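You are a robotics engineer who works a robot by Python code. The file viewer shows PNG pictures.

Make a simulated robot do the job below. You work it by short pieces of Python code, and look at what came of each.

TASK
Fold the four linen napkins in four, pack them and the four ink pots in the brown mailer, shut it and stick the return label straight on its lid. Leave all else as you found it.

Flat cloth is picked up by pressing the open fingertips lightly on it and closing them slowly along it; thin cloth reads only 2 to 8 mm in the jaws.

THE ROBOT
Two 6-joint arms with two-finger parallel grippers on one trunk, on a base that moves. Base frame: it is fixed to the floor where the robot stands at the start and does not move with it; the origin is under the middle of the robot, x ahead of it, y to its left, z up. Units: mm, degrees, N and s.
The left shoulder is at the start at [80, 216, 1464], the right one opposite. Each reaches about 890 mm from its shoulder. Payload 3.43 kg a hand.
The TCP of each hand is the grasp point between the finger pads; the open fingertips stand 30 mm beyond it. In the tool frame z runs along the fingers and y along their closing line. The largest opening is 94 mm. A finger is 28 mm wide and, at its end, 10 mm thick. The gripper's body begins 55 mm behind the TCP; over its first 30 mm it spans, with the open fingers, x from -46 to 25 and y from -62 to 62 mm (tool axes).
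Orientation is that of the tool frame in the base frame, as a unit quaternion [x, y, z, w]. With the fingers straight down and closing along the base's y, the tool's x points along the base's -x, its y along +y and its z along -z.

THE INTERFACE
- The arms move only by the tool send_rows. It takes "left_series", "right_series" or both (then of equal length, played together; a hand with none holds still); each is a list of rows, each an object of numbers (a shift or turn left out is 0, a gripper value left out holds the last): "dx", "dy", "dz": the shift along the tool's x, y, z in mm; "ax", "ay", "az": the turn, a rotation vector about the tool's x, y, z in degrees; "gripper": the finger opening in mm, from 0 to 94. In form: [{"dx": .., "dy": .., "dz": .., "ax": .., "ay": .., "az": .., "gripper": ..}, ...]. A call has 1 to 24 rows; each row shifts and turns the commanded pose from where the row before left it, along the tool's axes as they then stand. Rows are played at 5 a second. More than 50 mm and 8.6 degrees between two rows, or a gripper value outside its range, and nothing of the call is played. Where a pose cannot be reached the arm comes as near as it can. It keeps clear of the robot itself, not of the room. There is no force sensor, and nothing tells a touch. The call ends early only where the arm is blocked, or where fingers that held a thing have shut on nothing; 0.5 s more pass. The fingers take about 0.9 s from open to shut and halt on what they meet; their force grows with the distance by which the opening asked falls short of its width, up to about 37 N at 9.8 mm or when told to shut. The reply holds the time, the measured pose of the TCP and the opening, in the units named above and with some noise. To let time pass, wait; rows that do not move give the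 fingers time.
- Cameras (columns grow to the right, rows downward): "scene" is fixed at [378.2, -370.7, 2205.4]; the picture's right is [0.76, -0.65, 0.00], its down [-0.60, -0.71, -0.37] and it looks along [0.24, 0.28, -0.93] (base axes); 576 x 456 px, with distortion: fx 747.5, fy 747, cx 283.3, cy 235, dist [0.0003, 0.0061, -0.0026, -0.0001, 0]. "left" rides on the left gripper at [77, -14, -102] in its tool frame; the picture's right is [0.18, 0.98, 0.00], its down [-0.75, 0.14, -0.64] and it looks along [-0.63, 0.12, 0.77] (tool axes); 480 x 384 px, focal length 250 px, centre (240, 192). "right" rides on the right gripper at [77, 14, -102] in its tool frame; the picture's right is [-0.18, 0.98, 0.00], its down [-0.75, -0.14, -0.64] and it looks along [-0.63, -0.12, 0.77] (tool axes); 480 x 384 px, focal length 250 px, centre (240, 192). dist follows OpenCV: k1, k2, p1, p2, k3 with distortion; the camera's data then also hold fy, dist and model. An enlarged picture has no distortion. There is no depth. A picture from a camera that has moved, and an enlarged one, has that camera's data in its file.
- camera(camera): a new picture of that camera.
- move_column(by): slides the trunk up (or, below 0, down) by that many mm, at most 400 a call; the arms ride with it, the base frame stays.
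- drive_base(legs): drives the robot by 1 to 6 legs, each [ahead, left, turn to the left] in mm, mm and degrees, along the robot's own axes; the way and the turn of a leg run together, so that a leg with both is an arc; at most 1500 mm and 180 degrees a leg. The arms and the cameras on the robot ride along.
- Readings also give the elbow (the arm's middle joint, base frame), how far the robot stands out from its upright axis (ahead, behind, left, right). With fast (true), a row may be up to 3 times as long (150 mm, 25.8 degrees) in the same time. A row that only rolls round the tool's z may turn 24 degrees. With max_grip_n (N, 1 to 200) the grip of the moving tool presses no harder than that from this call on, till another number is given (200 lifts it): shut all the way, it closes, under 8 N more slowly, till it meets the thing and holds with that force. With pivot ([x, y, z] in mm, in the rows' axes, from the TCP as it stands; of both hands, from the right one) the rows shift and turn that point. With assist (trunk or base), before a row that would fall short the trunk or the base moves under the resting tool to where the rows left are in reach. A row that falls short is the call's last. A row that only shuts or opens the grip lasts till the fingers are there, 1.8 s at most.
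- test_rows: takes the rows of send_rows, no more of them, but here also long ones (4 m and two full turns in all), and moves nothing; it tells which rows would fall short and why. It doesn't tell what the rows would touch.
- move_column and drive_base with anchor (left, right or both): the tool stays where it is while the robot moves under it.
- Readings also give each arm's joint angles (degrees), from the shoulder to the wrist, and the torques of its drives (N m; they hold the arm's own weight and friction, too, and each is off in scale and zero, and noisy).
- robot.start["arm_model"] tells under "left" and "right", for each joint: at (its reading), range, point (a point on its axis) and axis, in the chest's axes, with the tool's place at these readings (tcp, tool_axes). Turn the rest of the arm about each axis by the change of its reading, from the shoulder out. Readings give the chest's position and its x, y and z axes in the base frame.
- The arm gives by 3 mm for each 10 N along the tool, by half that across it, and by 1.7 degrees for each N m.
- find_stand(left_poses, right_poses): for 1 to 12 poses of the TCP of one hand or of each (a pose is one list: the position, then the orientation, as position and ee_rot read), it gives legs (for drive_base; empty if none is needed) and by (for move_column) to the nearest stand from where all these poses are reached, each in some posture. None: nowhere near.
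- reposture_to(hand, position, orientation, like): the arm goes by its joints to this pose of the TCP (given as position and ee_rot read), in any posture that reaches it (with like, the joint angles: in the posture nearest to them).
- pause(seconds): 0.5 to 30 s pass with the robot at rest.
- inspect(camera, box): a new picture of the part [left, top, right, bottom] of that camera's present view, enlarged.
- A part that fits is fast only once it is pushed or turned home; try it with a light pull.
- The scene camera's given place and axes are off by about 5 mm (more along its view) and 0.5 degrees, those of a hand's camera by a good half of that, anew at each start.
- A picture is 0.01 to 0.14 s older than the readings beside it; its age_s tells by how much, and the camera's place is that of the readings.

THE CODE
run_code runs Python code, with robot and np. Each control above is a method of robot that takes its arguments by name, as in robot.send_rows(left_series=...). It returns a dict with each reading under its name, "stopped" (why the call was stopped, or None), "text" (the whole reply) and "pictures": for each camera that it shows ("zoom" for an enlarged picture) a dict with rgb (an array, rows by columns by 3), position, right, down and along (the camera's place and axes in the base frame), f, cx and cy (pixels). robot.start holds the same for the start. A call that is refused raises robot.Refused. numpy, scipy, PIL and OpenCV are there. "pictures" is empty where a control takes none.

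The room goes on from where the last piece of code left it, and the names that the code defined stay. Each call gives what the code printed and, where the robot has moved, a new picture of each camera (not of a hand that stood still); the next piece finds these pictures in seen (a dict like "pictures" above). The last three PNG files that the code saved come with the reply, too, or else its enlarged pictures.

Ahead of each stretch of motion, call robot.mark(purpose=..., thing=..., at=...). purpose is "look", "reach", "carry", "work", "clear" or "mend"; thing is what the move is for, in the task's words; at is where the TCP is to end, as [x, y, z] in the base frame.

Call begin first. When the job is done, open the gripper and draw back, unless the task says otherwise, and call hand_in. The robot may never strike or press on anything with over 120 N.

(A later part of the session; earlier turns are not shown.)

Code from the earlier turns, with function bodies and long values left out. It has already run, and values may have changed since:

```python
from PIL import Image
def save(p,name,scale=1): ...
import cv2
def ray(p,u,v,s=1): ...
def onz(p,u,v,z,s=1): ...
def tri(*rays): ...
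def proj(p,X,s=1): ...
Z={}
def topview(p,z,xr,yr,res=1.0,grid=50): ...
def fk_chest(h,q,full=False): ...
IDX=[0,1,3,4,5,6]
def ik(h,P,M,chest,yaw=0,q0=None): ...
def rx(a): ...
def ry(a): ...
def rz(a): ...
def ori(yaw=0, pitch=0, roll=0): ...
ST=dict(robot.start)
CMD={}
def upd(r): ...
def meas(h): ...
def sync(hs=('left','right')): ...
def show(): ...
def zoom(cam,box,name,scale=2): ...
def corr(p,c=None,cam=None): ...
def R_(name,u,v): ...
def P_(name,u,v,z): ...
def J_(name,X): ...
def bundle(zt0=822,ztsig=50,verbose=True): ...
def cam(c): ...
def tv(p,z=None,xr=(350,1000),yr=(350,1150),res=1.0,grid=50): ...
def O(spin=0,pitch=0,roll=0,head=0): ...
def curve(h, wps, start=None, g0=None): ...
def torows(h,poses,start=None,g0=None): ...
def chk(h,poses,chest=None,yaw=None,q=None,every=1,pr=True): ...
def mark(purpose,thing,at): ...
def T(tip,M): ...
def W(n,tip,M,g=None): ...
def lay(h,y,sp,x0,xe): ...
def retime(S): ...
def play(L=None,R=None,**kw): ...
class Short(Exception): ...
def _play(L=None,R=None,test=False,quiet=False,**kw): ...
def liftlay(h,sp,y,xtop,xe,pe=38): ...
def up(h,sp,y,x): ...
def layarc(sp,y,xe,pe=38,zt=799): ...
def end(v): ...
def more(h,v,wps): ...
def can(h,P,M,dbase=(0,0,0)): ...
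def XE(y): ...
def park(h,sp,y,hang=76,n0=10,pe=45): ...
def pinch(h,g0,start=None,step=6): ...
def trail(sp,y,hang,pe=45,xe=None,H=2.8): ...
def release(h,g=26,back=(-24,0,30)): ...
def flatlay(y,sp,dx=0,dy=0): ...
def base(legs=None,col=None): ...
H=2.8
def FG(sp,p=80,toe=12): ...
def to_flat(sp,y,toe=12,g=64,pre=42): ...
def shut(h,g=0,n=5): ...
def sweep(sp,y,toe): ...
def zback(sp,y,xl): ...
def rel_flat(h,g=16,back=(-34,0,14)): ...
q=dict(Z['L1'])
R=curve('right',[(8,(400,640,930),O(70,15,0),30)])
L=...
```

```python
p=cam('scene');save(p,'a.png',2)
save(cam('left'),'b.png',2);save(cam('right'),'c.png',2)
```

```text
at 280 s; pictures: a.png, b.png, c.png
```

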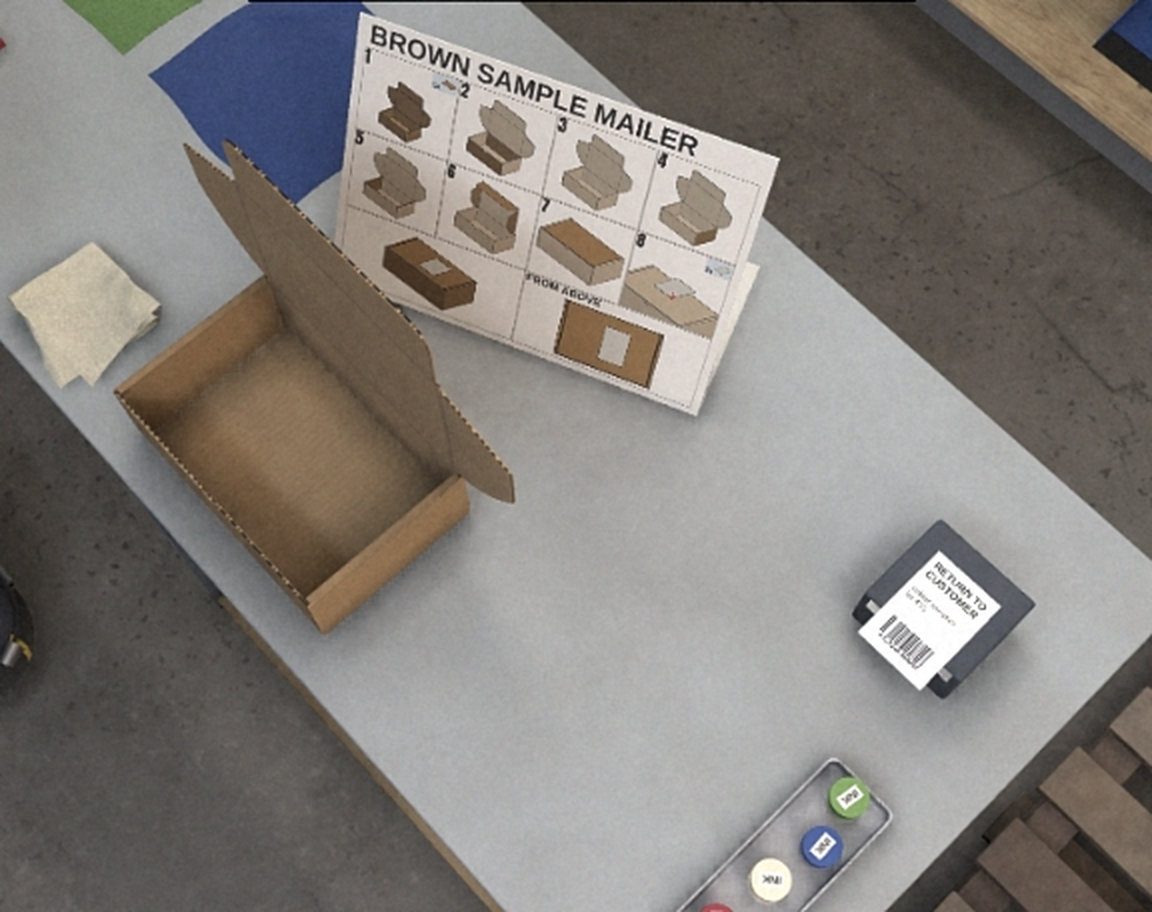

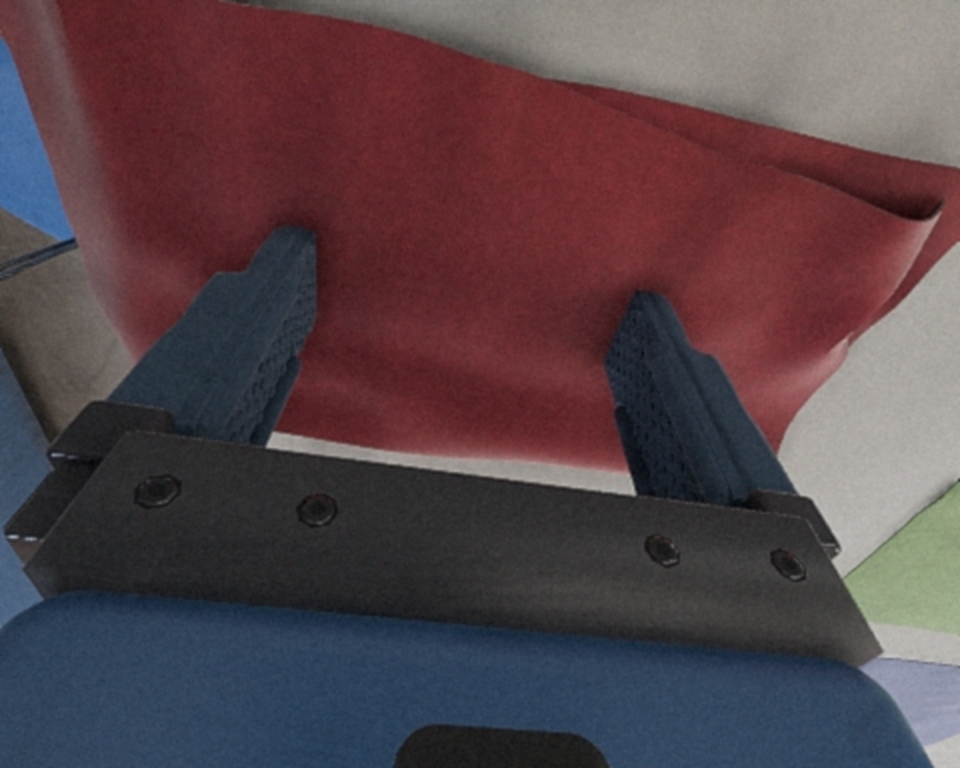

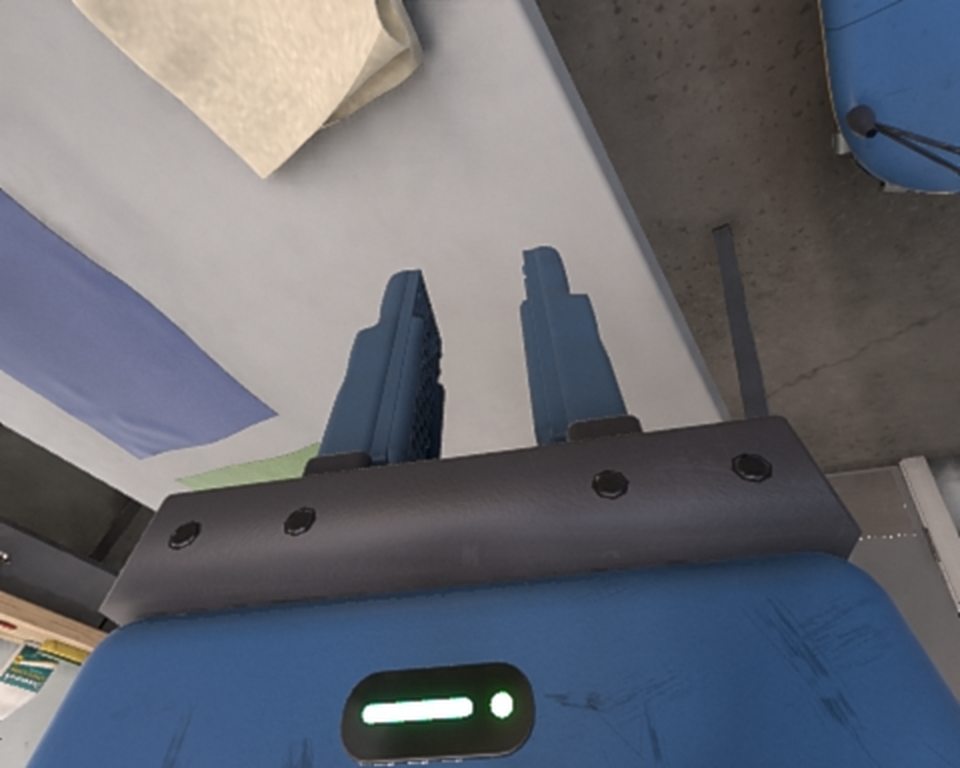

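```python
def flatpose(sp,y,toe,dx=-7,p=80,z=802):
    M=FG(sp,p,toe);return T((XE(y)+dx,y,z),M),M
for cz in (1479,1420,1380,1360,1340):
    ch=[ST['chest position'][0],ST['chest position'][1],cz]
    out=[]
    q=ST['left_joint angles']
    for P,M in [flatpose(-90,928,15,-42,76,806),flatpose(-90,928,15)]+[(T((563,935,812),O(-90,p,head=H)),O(-90,p,head=H)) for p in(0,-10,-20)]:
        q,e=ik('left',P,M,ch,-0.3,q);out.append((q[IDX].round(0).tolist(),round(e,1)))
    print(cz)
    for o in out: print('   ',o)
z=zoom('left',(0,0,480,384),'Lr0')
im=tv(cam('left'),803,(300,650),(800,1060),0.4,25);Image.fromarray(im).save('t.png')
```

```text
1479
    ([-50.0, -20.0, 61.0, 54.0, 47.0, -119.0], np.float64(0.0))
    ([-38.0, -13.0, 50.0, 35.0, 48.0, -108.0], np.float64(0.0))
    ([-12.0, 45.0, 12.0, -0.0, -57.0, -75.0], np.float64(0.5))
    ([-11.0, 46.0, 13.0, 3.0, -64.0, -77.0], np.float64(25.4))
    ([-10.0, 47.0, 12.0, 4.0, -69.0, -78.0], np.float64(51.6))
1420
    ([-50.0, -28.0, 81.0, 65.0, 41.0, -134.0], np.float64(0.0))
    ([-38.0, -23.0, 73.0, 45.0, 38.0, -121.0], np.float64(0.0))
    ([-12.0, 32.0, 49.0, -0.0, -81.0, -75.0], np.float64(0.0))
    ([-11.0, 49.0, 16.0, 3.0, -75.0, -77.0], np.float64(0.0))
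    ([-10.0, 51.0, 12.0, 4.0, -78.0, -78.0], np.float64(26.9))
1380
    ([-50.0, -32.0, 92.0, 72.0, 39.0, -144.0], np.float64(0.0))
    ([-38.0, -28.0, 85.0, 52.0, 33.0, -130.0], np.float64(0.0))
    ([-12.0, 30.0, 60.0, -0.0, -90.0, -75.0], np.float64(0.0))
    ([-11.0, 40.0, 41.0, 2.0, -91.0, -76.0], np.float64(0.0))
    ([-10.0, 54.0, 12.0, 4.0, -84.0, -78.0], np.float64(12.1))
1360
    ([-50.0, -34.0, 97.0, -104.0, -38.0, 31.0], np.float64(0.0))
    ([-38.0, -30.0, 91.0, -123.0, -31.0, 44.0], np.float64(0.0))
    ([-12.0, 30.0, 64.0, -0.0, -94.0, -75.0], np.float64(0.0))
    ([-11.0, 39.0, 47.0, 2.0, -96.0, -76.0], np.float64(0.0))
    ([-10.0, 56.0, 12.0, 4.0, -87.0, -78.0], np.float64(5.2))
1340
    ([-50.0, -36.0, 102.0, -100.0, -37.0, 26.0], np.float64(0.0))
    ([-38.0, -31.0, 96.0, -118.0, -29.0, 39.0], np.float64(0.0))
    ([-12.0, 30.0, 68.0, -0.0, -97.0, -75.0], np.float64(0.0))
    ([-11.0, 38.0, 52.0, 2.0, -100.0, -76.0], np.float64(0.0))
    ([-10.0, 53.0, 21.0, 4.0, -94.0, -77.0], np.float64(0.0))
at 280 s; pictures: Lr0.png, t.png
```

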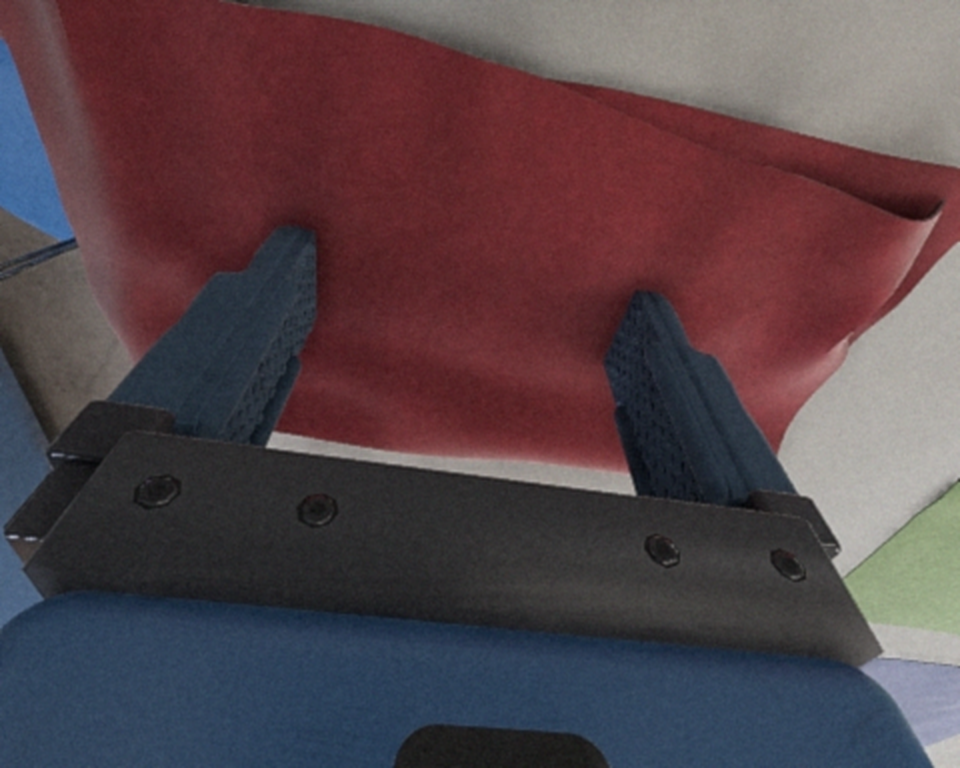

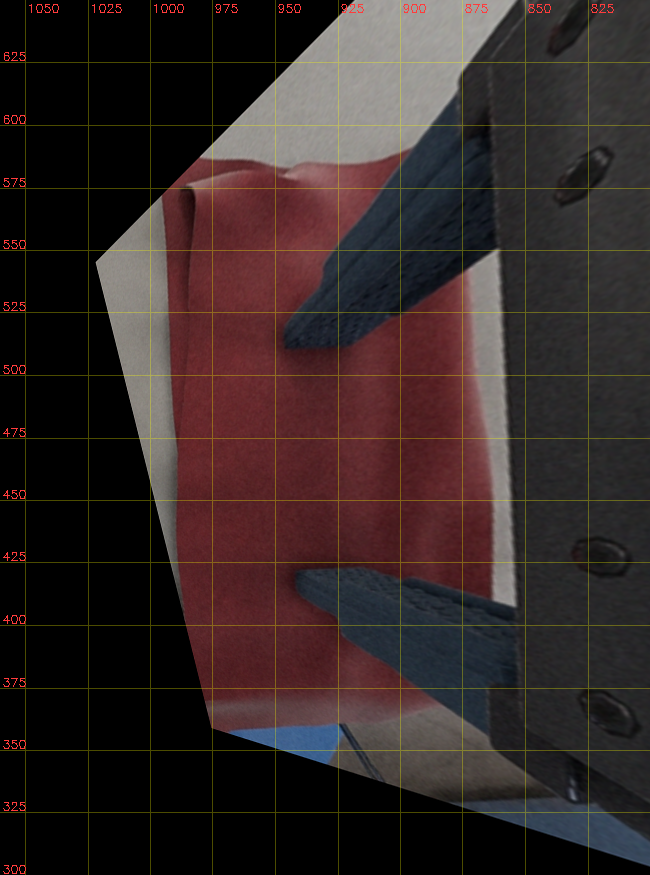

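```python
y=926;xe=XE(y);sp=-90;toe=15
wp=[W(2,(455,929,826),O(sp,0,head=H),80),W(4,(xe+5,y,862),O(sp,22,-5,head=H),64),W(4,(xe-42,y,846),O(sp,50,-11,head=H),64),W(4,(xe-42,y,800),FG(sp,76,toe),66)]
L=curve('left',wp)
mark('reach','red napkin',L[-1][0])
play(L,test=True)
play(L)
r=upd(robot.move_column(by=-85,anchor='both'));print(r['stopped']);show()
```

```text
left ik err max 0.0 at 7 min [ -51.   -29.7   57.9 -125.9  -83.5  -71.3] max [-15.6  14.7 106.   -0.  -28.2  61.7] end [ -51.   -18.5   57.9 -125.9  -48.5   61.7]
14 rows: every row is in reach
left [296.7 932.1 806.6] err [-0.3 -0.3 -0.4] rot [ 0.  -0.1  0.2] gap 64.4 q [ -51.3  -18.5    0.    57.9 -125.7  -48.5   61.5] tq [-0.33, 0.48, -0.26, 3.68, -0.29, -0.99, -0.07]
right [399.7 639.8 929.2] err [-0.3 -0.2 -0.8] rot [-0.2 -0.1  0.1] gap 28.7 q [ -4.2  -8.2   0.  107.1  -0.8 -84.  -66. ] tq [-0.05, 5.69, -0.73, 6.33, -0.01, 0.42, -0.09]
t 282.9 base [-35.3, 833.8, -0.3] chest [-36.2, 833.3, 1479.0] stopped None
None
left [297.3 932.1 807.3] err [ 0.3 -0.3  0.3] rot [0.1 0.  0.1] gap 64.4 q [ -51.2  -30.1    0.    86.2 -110.5  -40.4   40.4] tq [-1.69, -0.7, -0.2, 4.68, -0.61, -0.86, -0.03]
right [399.9 639.9 930. ] err [-0.1 -0.1  0. ] rot [-0.2 -0.1 -0. ] gap 28.7 q [ -4.3  -5.9   0.  120.1  -0.9 -99.3 -66.2] tq [-0.24, 5.85, -0.73, 5.98, -0.03, 0.49, -0.09]
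t 284.7 base [-35.3, 833.8, -0.3] chest [-35.9, 833.2, 1395.9] stopped None
at 285 s; pictures: scene, left
```

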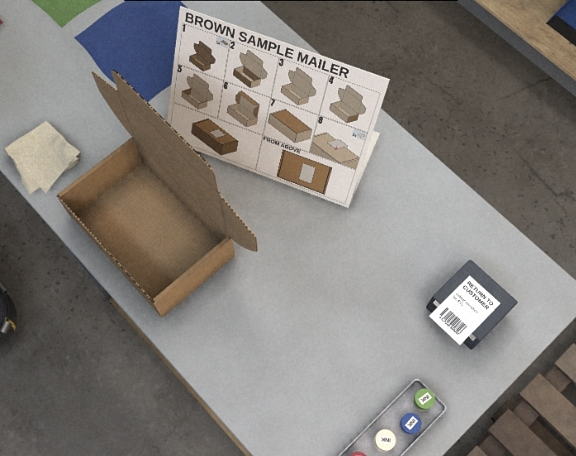

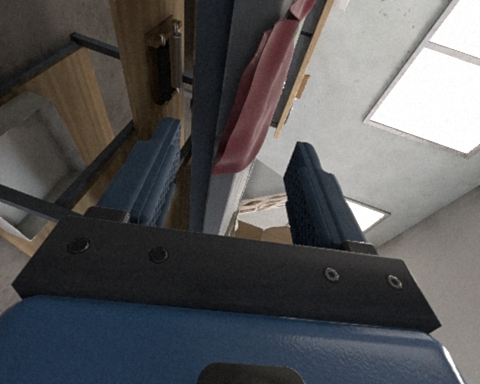

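```python
z=zoom('left',(150,0,370,200),'Lr1')
im=Image.open('Lr1.png').convert('RGB');a=np.array(im)
for y in (870,900,926,960,985):
    xe=XE(y)
    pts=np.array([[xe,y,799],[xe-10,y,799],[xe-20,y,799],[xe-30,y,799],[xe,y,789],[xe,y,779],[xe-20,y,779],[xe-10,y,779]])
    uv=J_('Lr1',pts)
    for k,(u,v) in enumerate(uv): cv2.circle(a,(int(u),int(v)),2,(255,255,0) if k<4 else (0,255,255),-1)
Image.fromarray(a).save('t.png');print(a.shape, corr(Z['Lr1'])['position'])
```

```text
(768, 960, 3) [ 216.5 1026.4  813.9]
at 285 s; pictures: Lr1.png, t.png
```

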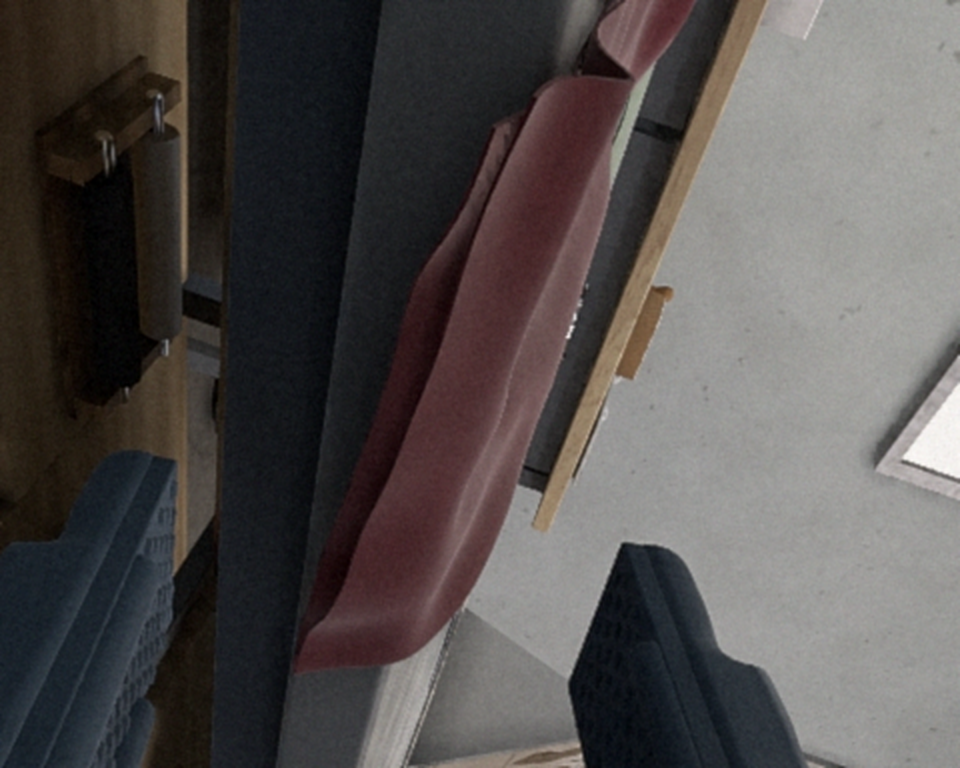

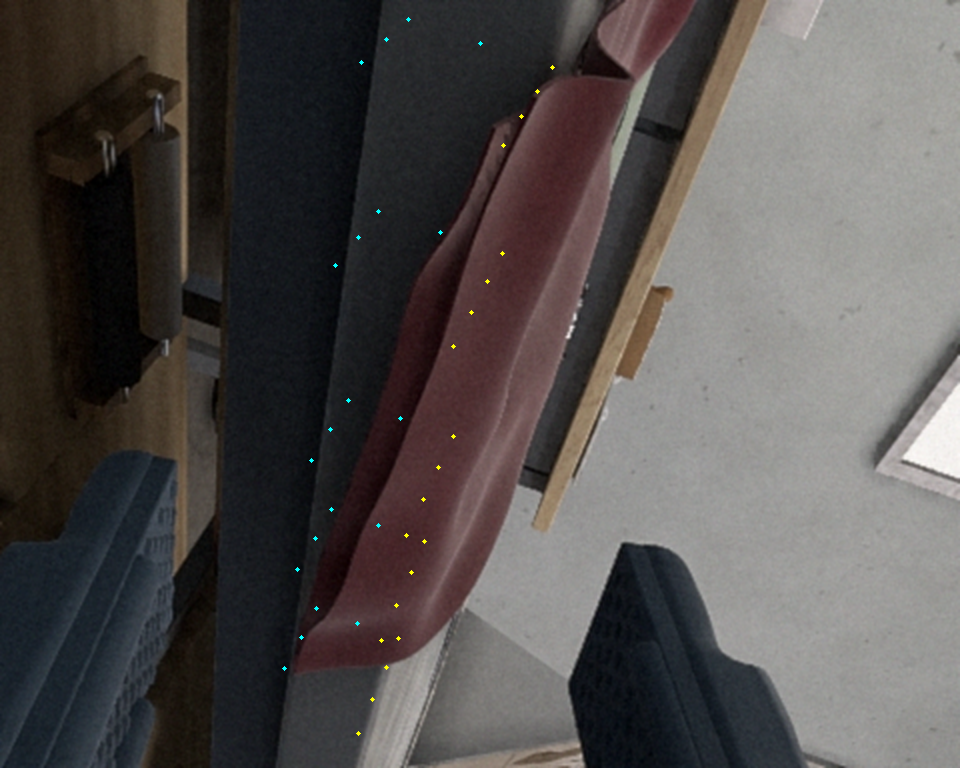

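```python
y=926;xe=XE(y)
L=curve('left',[W(4,(xe-6,y,802),FG(-90,80,15),64)])
mark('reach','red napkin',L[-1][0])
P,M=end(L)
L+=[(P+[0,0,0.3*((i+1)%2)],M,g) for i,g in enumerate([48,32,16,0,0,0,0])]
play(L)
z=zoom('left',(130,0,380,200),'Lr2')
```

```text
left [332.9 932.  807. ] err [ 0.4 -0.4 -0.3] rot [ 0.2 -0.1  0.1] gap 2.2 q [ -38.4  -25.6    0.    80.9 -130.1  -34.4   52.8] tq [-0.81, 0.09, -0.43, 3.63, -0.18, -0.56, 0.04]
right [399.7 639.9 929.3] err [-0.3 -0.1 -0.7] rot [-0.2 -0.1  0.1] gap 28.7 q [ -4.2  -5.9   0.  120.   -0.9 -99.2 -66.2] tq [-0.12, 6.05, -0.76, 6.21, -0.01, 0.4, -0.09]
t 288.5 base [-35.4, 833.8, -0.3] chest [-36.1, 833.2, 1396.0] stopped None
at 289 s; pictures: scene, left, Lr2.png
```

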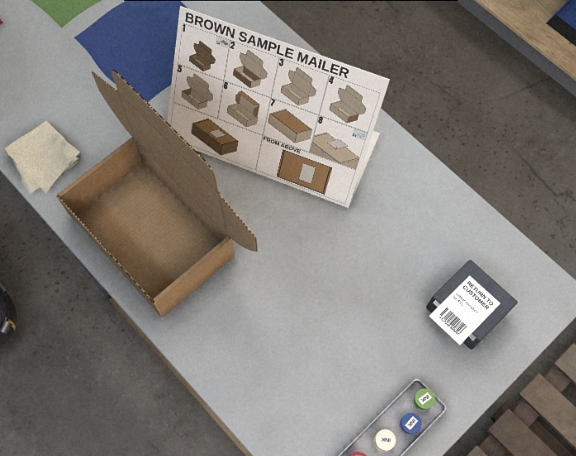

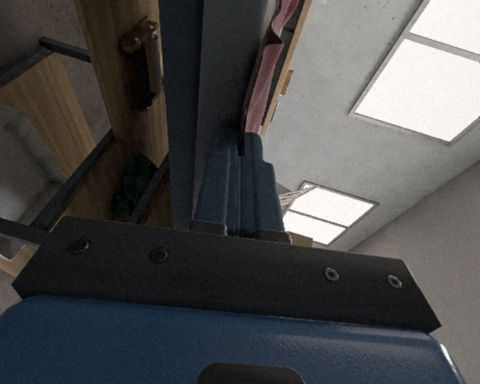

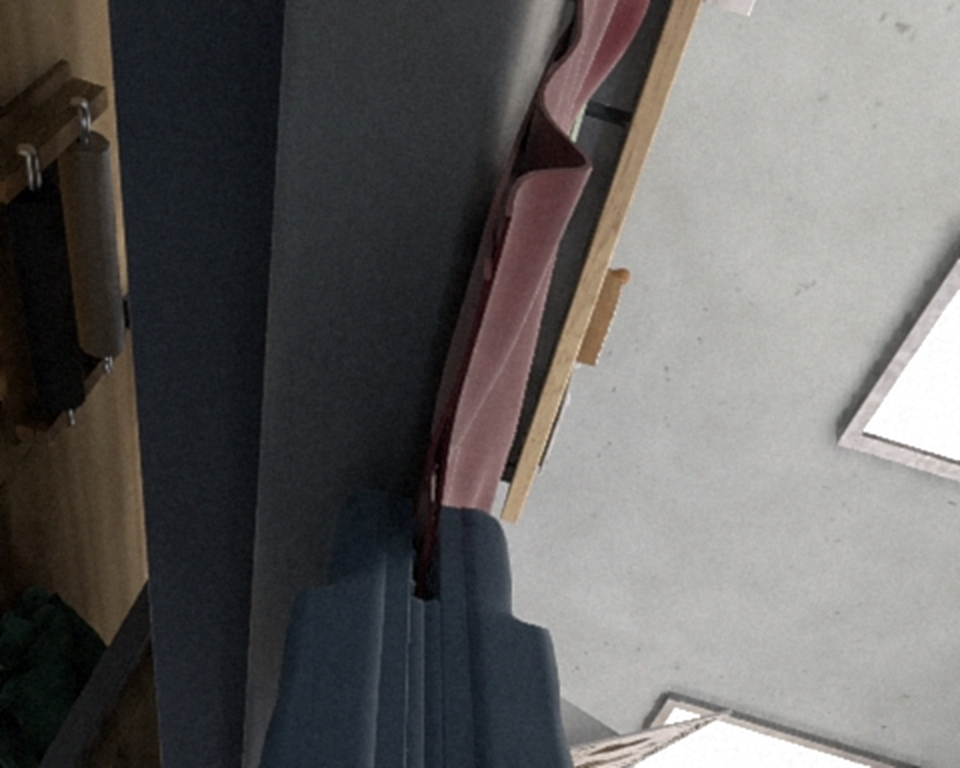

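```python
def arc(sp,y,toe,xf=586,dep=19,zend=813,pe=-10,dy=None):
    x0=XE(y)-6;x1=xf-dep-4;L_=x1-x0;t=toe*np.sign(sp);dy=L_*0.049 if dy is None else dy
    pts=[(3,.035,33,66),(3,.19,76,45),(3,.465,96,22),(3,.74,78,5),(3,.925,41,pe*.6),(3,1,zend-802,pe)]
    return [W(n,(x0+a*L_,y+a*dy,802+b),O(sp,p,t,head=H)) for n,a,b,p in pts]
L=curve('left',arc(-90,926,15,zend=816))
mark('work','red napkin',L[-1][0])
play(L,test=True)
play(L)
z=zoom('left',(0,0,480,384),'Lr3')
im=tv(cam('left'),806,(400,650),(820,1060),0.35,25);Image.fromarray(im).save('t.png')
```

```text
left ik err max 0.0 at 14 min [ -37.   -30.8   42.2 -119.1  -97.9  -82.5] max [ -4.9  37.7 119.9  16.2 -17.9  42.4] end [ -4.9  37.7  42.2  16.2 -87.7 -82.5]
18 rows: every row is in reach
left [568.1 943.7 844. ] err [ 0.5 -0.2 -0.5] rot [-0.1  0.3 -0.1] gap 2.2 q [ -5.1  37.7   0.   42.2  15.9 -87.7 -82.3] tq [-0.61, 20.44, -0.24, 5.82, 0.3, -0.22, -0.05]
right [400.1 639.9 929.1] err [ 0.1 -0.1 -0.9] rot [-0.2 -0.1 -0. ] gap 28.7 q [ -4.3  -5.9   0.  120.   -0.9 -99.2 -66.1] tq [-0.1, 6.37, -0.71, 6.0, -0.01, 0.35, -0.09]
t 292.8 base [-35.3, 833.8, -0.3] chest [-35.4, 833.2, 1396.0] stopped None
at 293 s; pictures: scene, left, Lr3.png, t.png
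```

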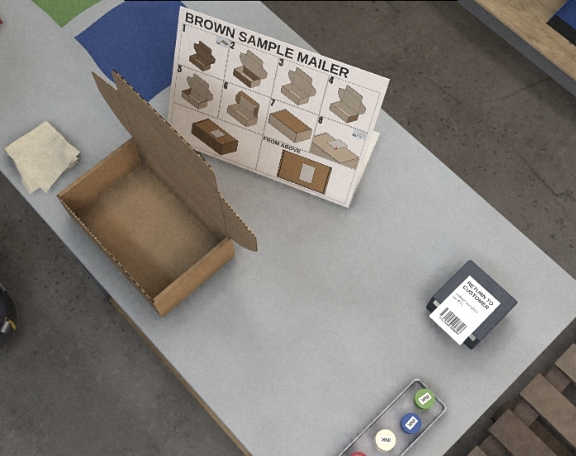

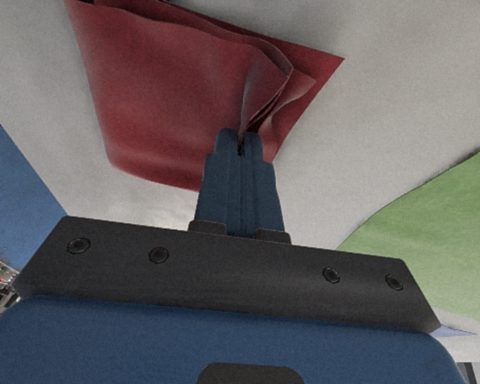

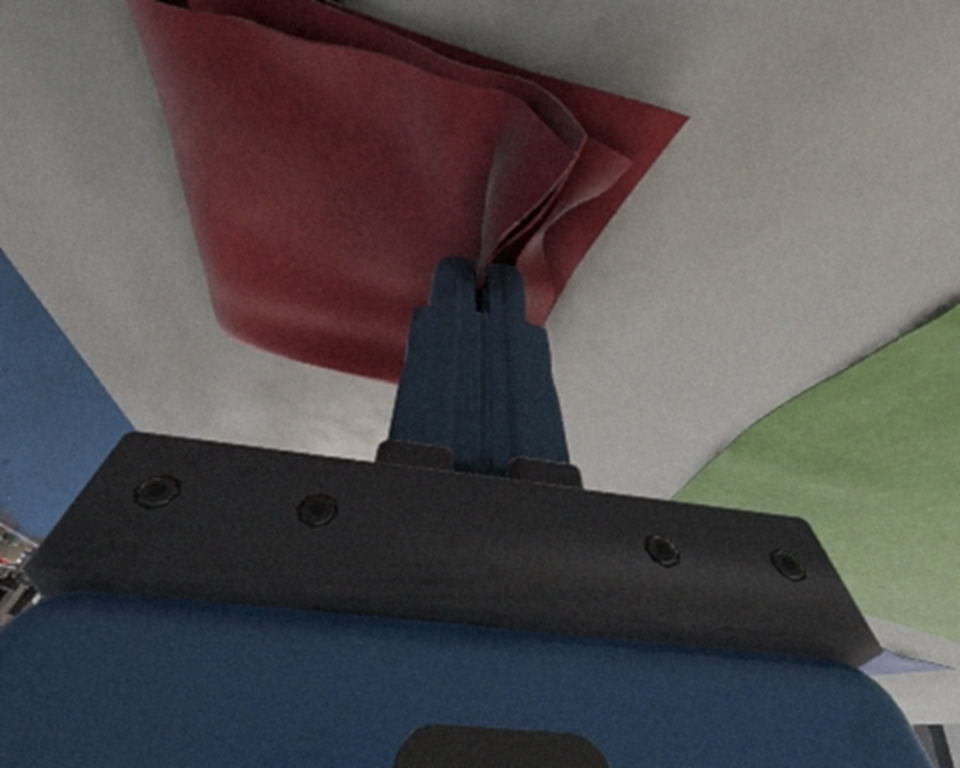

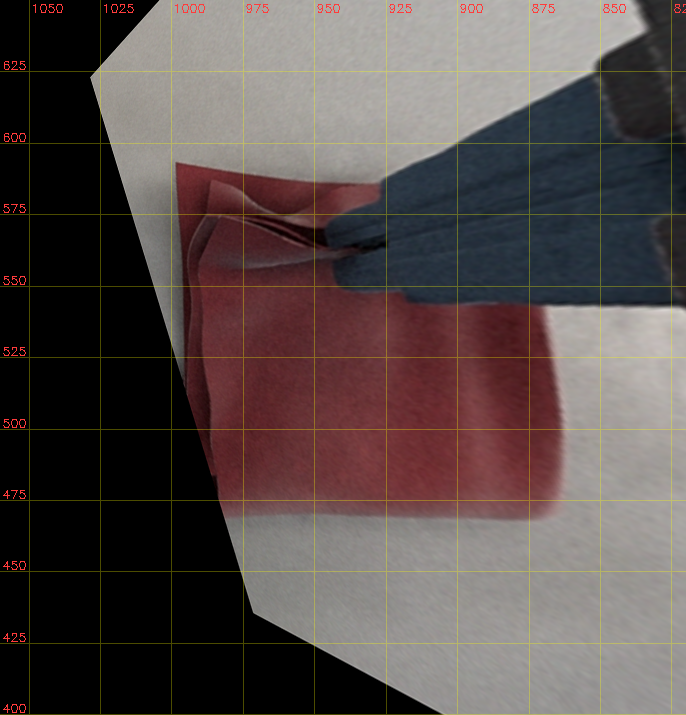

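```python
P,M=CMD['left']
L=[(P+[0.3,0,0.2],M,14.),(P+[1,0,0.4],M,28.),(P+[3,0,0.8],M,40.),(P+[6,0,2],M,44.)]
L=more('left',L,[W(3,(586,936,836),O(-90,-4,-12,head=H),44),W(3,(565,934,862),O(-90,0,-5,head=H),46),W(3,(515,931,850),O(-90,0,0,head=H),46)])
mark('clear','red napkin',L[-1][0])
play(L)
z=zoom('left',(0,0,480,384),'Lr4')
im=tv(cam('left'),806,(400,650),(820,1060),0.35,25);Image.fromarray(im).save('t.png')
```

```text
left [514.5 930.9 879.1] err [-0.5 -0.1 -0.9] rot [-0.1  0.1 -0.1] gap 44.4 q [-14.   21.1   0.   77.9  -0.1 -99.  -73. ] tq [-0.54, 16.72, -0.64, 5.17, 0.15, -0.07, 0.03]
right [399.9 640.  929.3] err [-0.1  0.  -0.7] rot [-0.2 -0.1  0.1] gap 28.7 q [ -4.3  -5.9   0.  120.   -0.9 -99.2 -66.2] tq [-0.16, 5.82, -0.78, 6.21, -0.03, 0.43, -0.08]
t 296.7 base [-35.4, 833.9, -0.3] chest [-35.8, 833.3, 1396.0] stopped None
at 297 s; pictures: scene, left, Lr4.png, t.png
```

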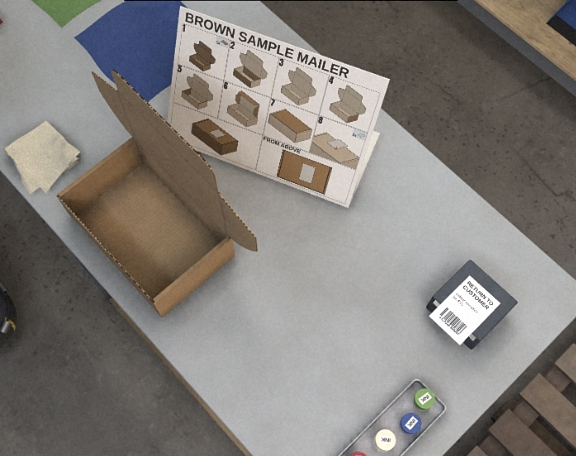

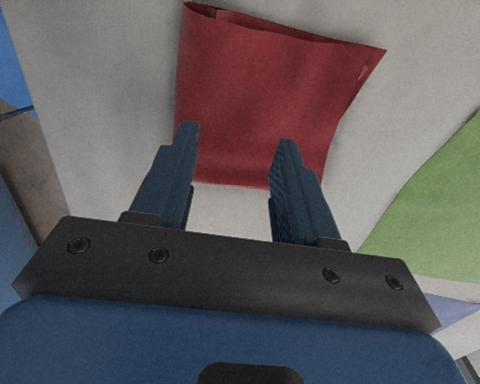

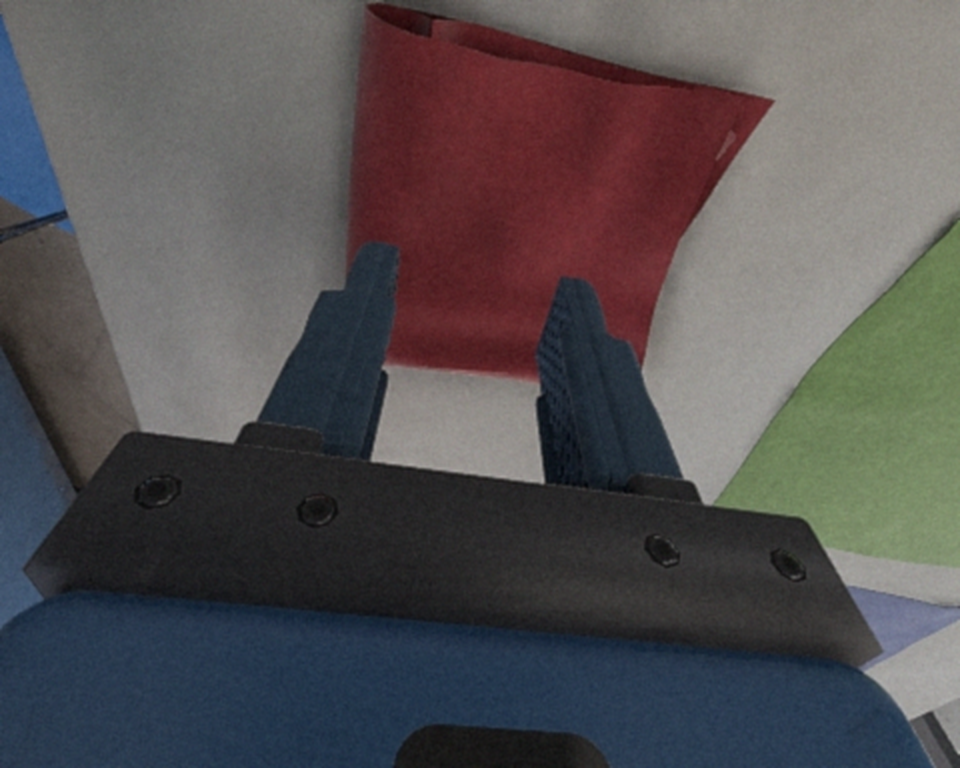

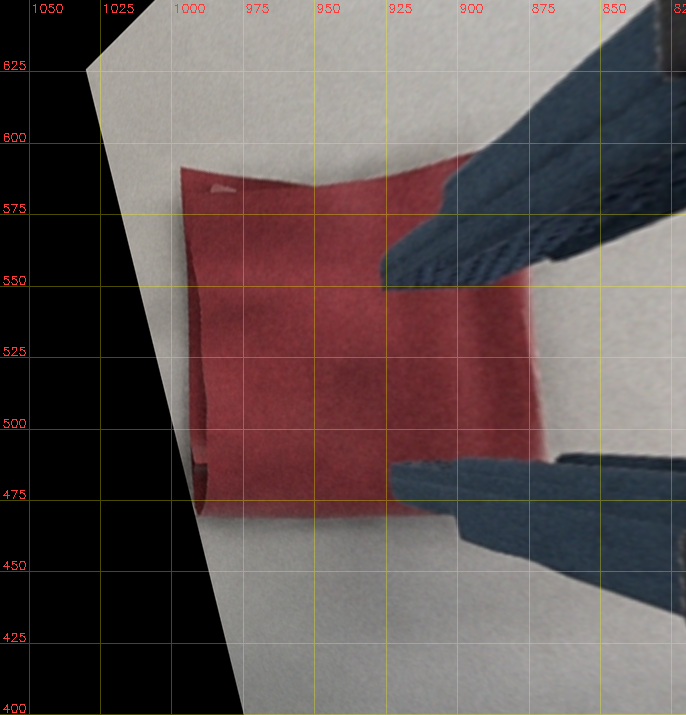

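```python
L=curve('left',[(3,(520,932,838),O(-90,head=H),48),(2,(520,932,829.5),None,48)])
mark('reach','red napkin',L[-1][0])
play(L)
```

```text
left [520.  931.5 832.5] err [ 0.  -0.5  3. ] rot [-0.   0.2 -0.1] gap 47.4 q [-13.7  22.6   0.   67.1  -0.1 -89.8 -73.3] tq [-1.19, 14.46, -0.33, 3.63, 0.1, 0.17, -0.02]
right [399.1 639.9 929.7] err [-0.9 -0.1 -0.3] rot [-0.1 -0.2 -0. ] gap 28.7 q [ -4.3  -5.9   0.  120.   -0.9 -99.2 -66.1] tq [-0.15, 5.78, -0.69, 5.88, -0.01, 0.51, -0.08]
t 298.0 base [-35.4, 833.9, -0.3] chest [-37.1, 833.1, 1396.2] stopped None
at 298 s; pictures: scene, left
```

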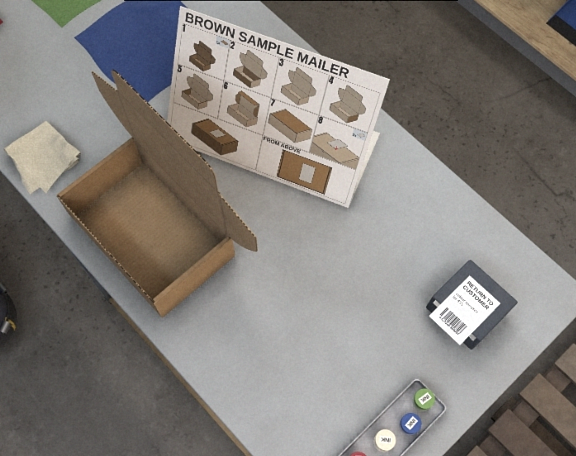

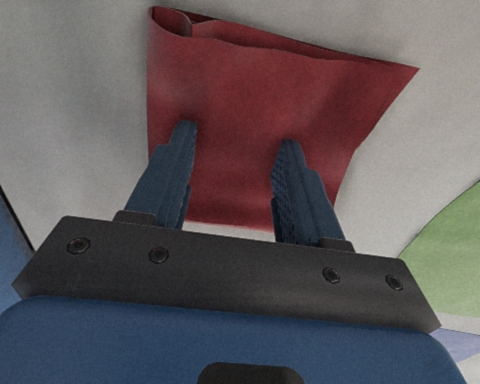

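```python
z0=829.5
L=curve('left',[(5,(512,960,z0),O(-45,head=H),None),(5,(492,1010,z0),O(10,head=H),None),(5,(462,1050,z0),O(66,head=H),None),(4,(428,1061,z0),O(92,head=H),None),(3,(405,1062,z0),O(93,head=H),None)])
mark('carry','red napkin',L[-1][0])
play(L)
z=zoom('left',(0,0,480,384),'Lr5')
im=tv(cam('left'),805,(300,550),(950,1190),0.35,25);Image.fromarray(im).save('t.png')
```

```text
left [ 406.6 1061.   832.4] err [ 1.6 -1.   2.9] rot [ 0.4 -0.1  0.4] gap 47.3 q [  2.1   0.7   0.   96.5  -0.1 -96.8  93.5] tq [-0.96, 6.06, 0.06, 3.24, 0.05, -0.49, -0.06]
right [399.4 639.7 929.5] err [-0.6 -0.3 -0.5] rot [-0.1 -0.2  0.1] gap 28.7 q [ -4.2  -5.9   0.  120.   -0.9 -99.2 -66.2] tq [-0.14, 6.05, -0.69, 6.22, -0.02, 0.41, -0.08]
t 304.3 base [-35.4, 833.8, -0.3] chest [-36.5, 832.8, 1396.0] stopped None
at 304 s; pictures: scene, left, Lr5.png, t.png
```

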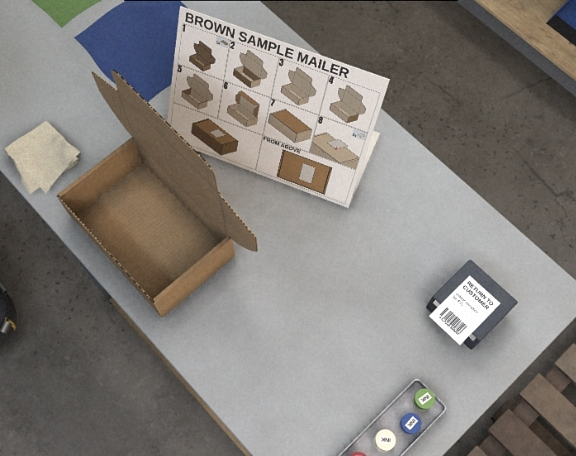

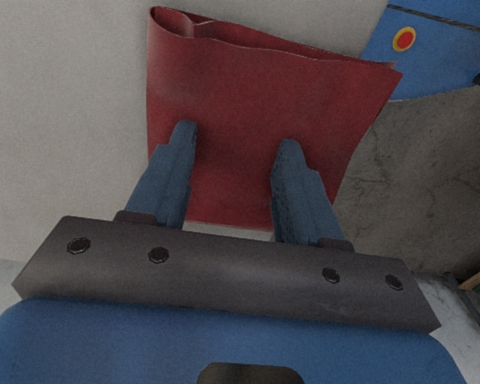

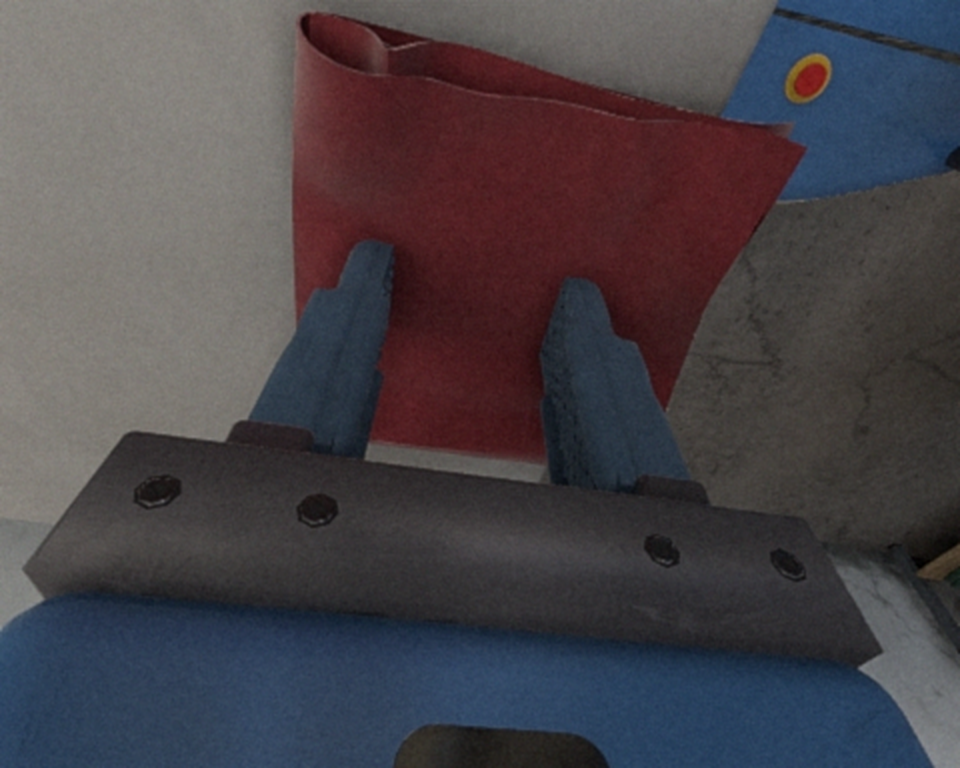

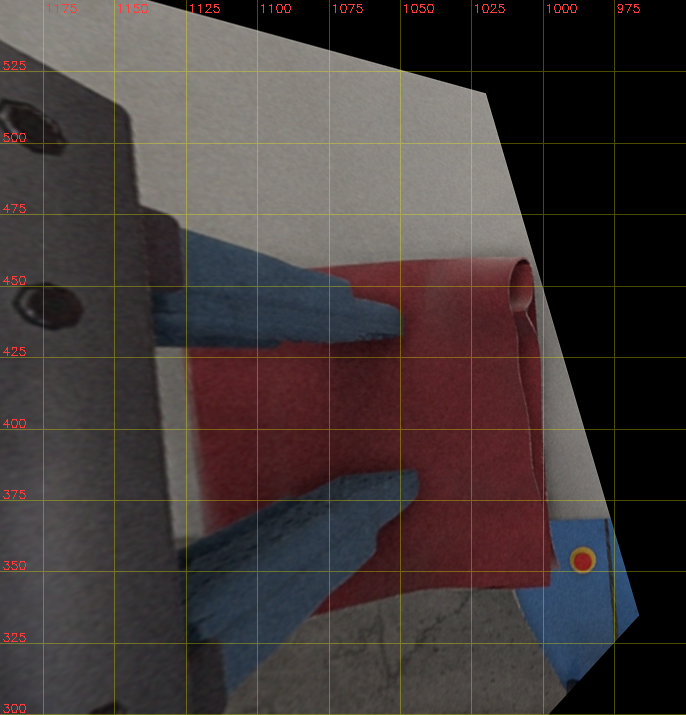

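```python
z=zoom('scene',(0,110,96,200),'Sc1')
im=tv(z,803,(380,570),(420,630),0.25,25);Image.fromarray(im).save('t.png')
z=zoom('right',(20,0,240,120),'Rc1')
```

```text
at 304 s; pictures: Sc1.png, t.png, Rc1.png
```

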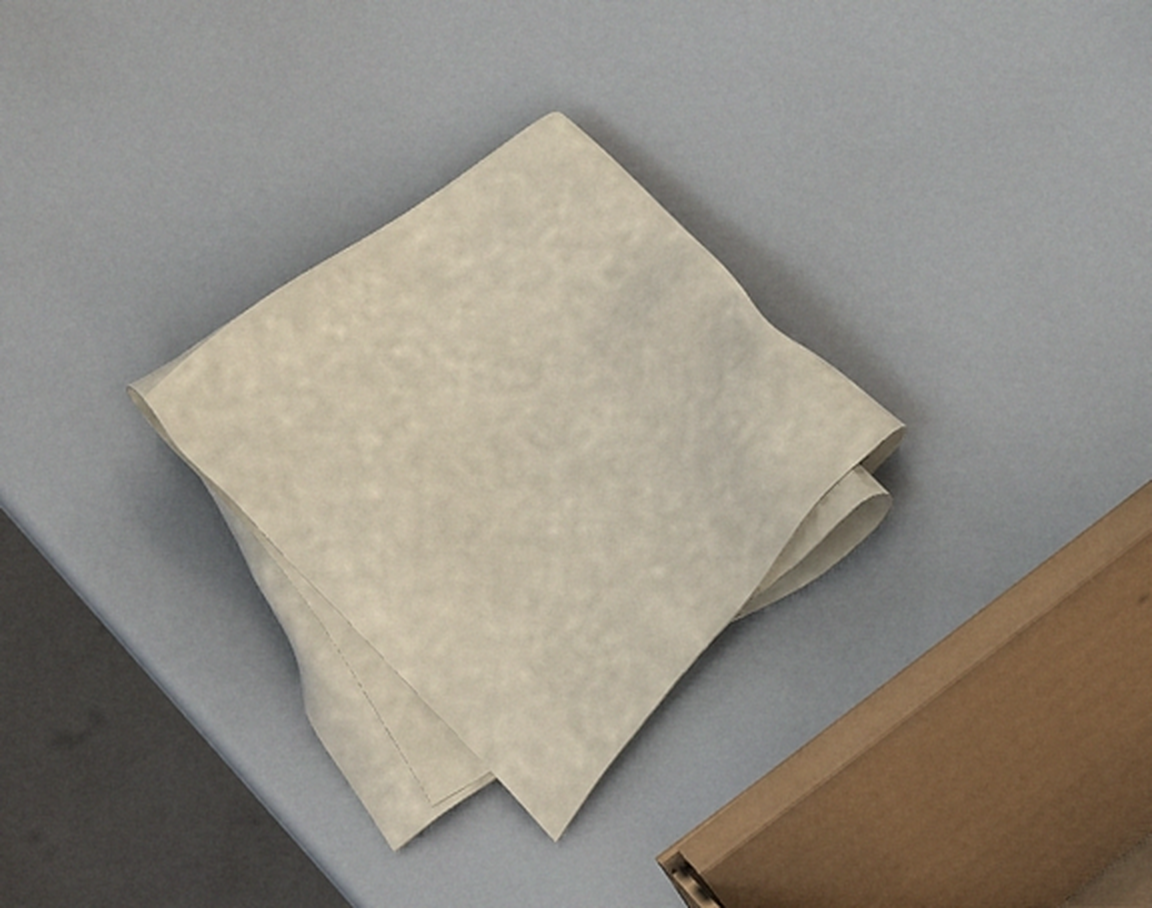

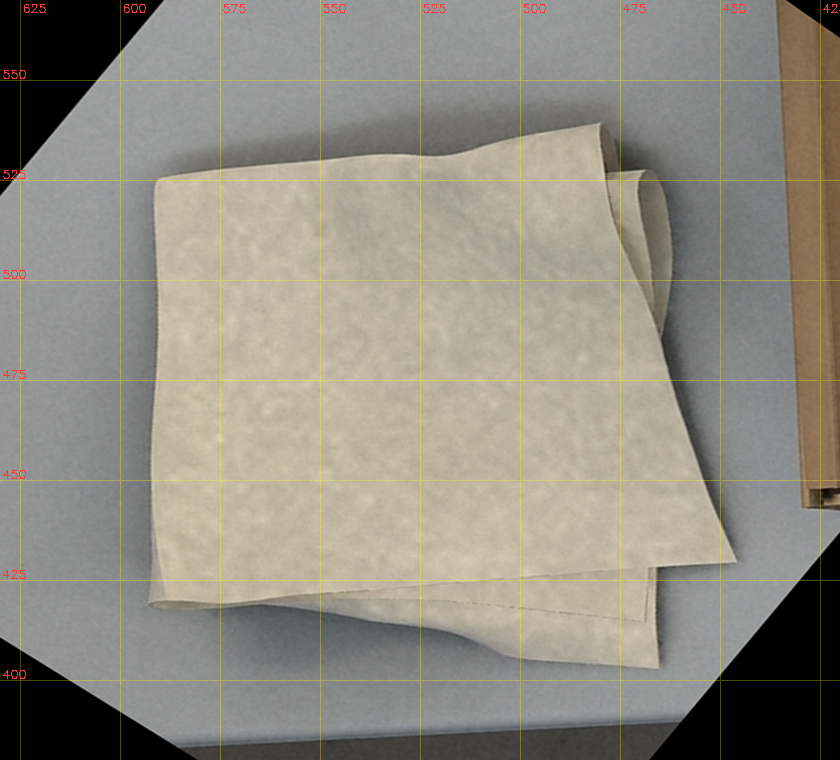

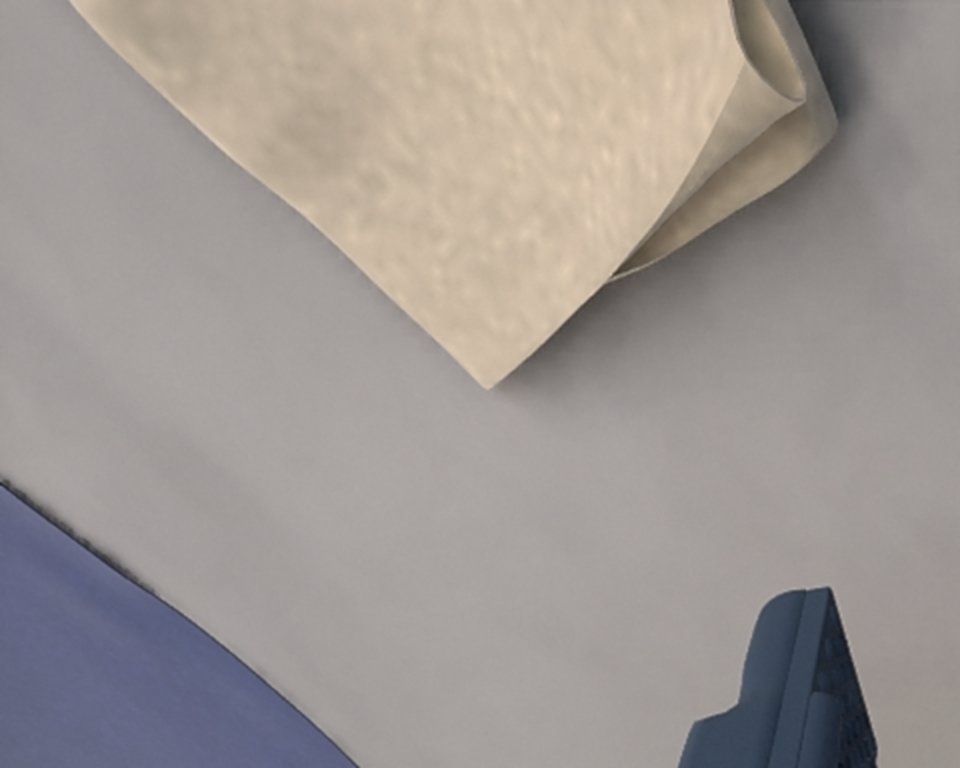

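```python
L=curve('left',[(2,(405,1062,850),None,None),(5,(420,1045,900),O(55,3,head=H),60),(7,(450,1000,935),O(0,10,head=H),80)])
R=curve('right',[(6,(420,580,915),O(35,8,head=H),34),(5,(437,537,872),O(0,0,head=H),36),(3,(438,535,852),O(0,0,head=H),36)])
mark('mend','cream napkin',R[-1][0])
play(L,R)
z=zoom('right',(60,0,420,260),'Rc2')
```

```text
left [449.9 999.  934.8] err [-0.1 -1.  -0.2] rot [-0.4 -0.1  0.1] gap 80.4 q [  -8.     5.1    0.   109.4   -2.4 -104.7   10.1] tq [-0.36, 10.61, -0.56, 5.56, 0.09, 0.2, 0.07]
right [437.9 534.6 851.3] err [-0.1 -0.4 -0.7] rot [0.1 0.1 0.1] gap 34.9 q [ 11.7   7.5   0.   91.8  -0.1 -99.4 -14.6] tq [-0.17, 9.68, -0.64, 6.37, 0.02, 0.11, -0.09]
t 307.7 base [-35.4, 833.9, -0.3] chest [-36.0, 833.3, 1396.0] stopped None
at 308 s; pictures: scene, right, left, Rc2.png
```

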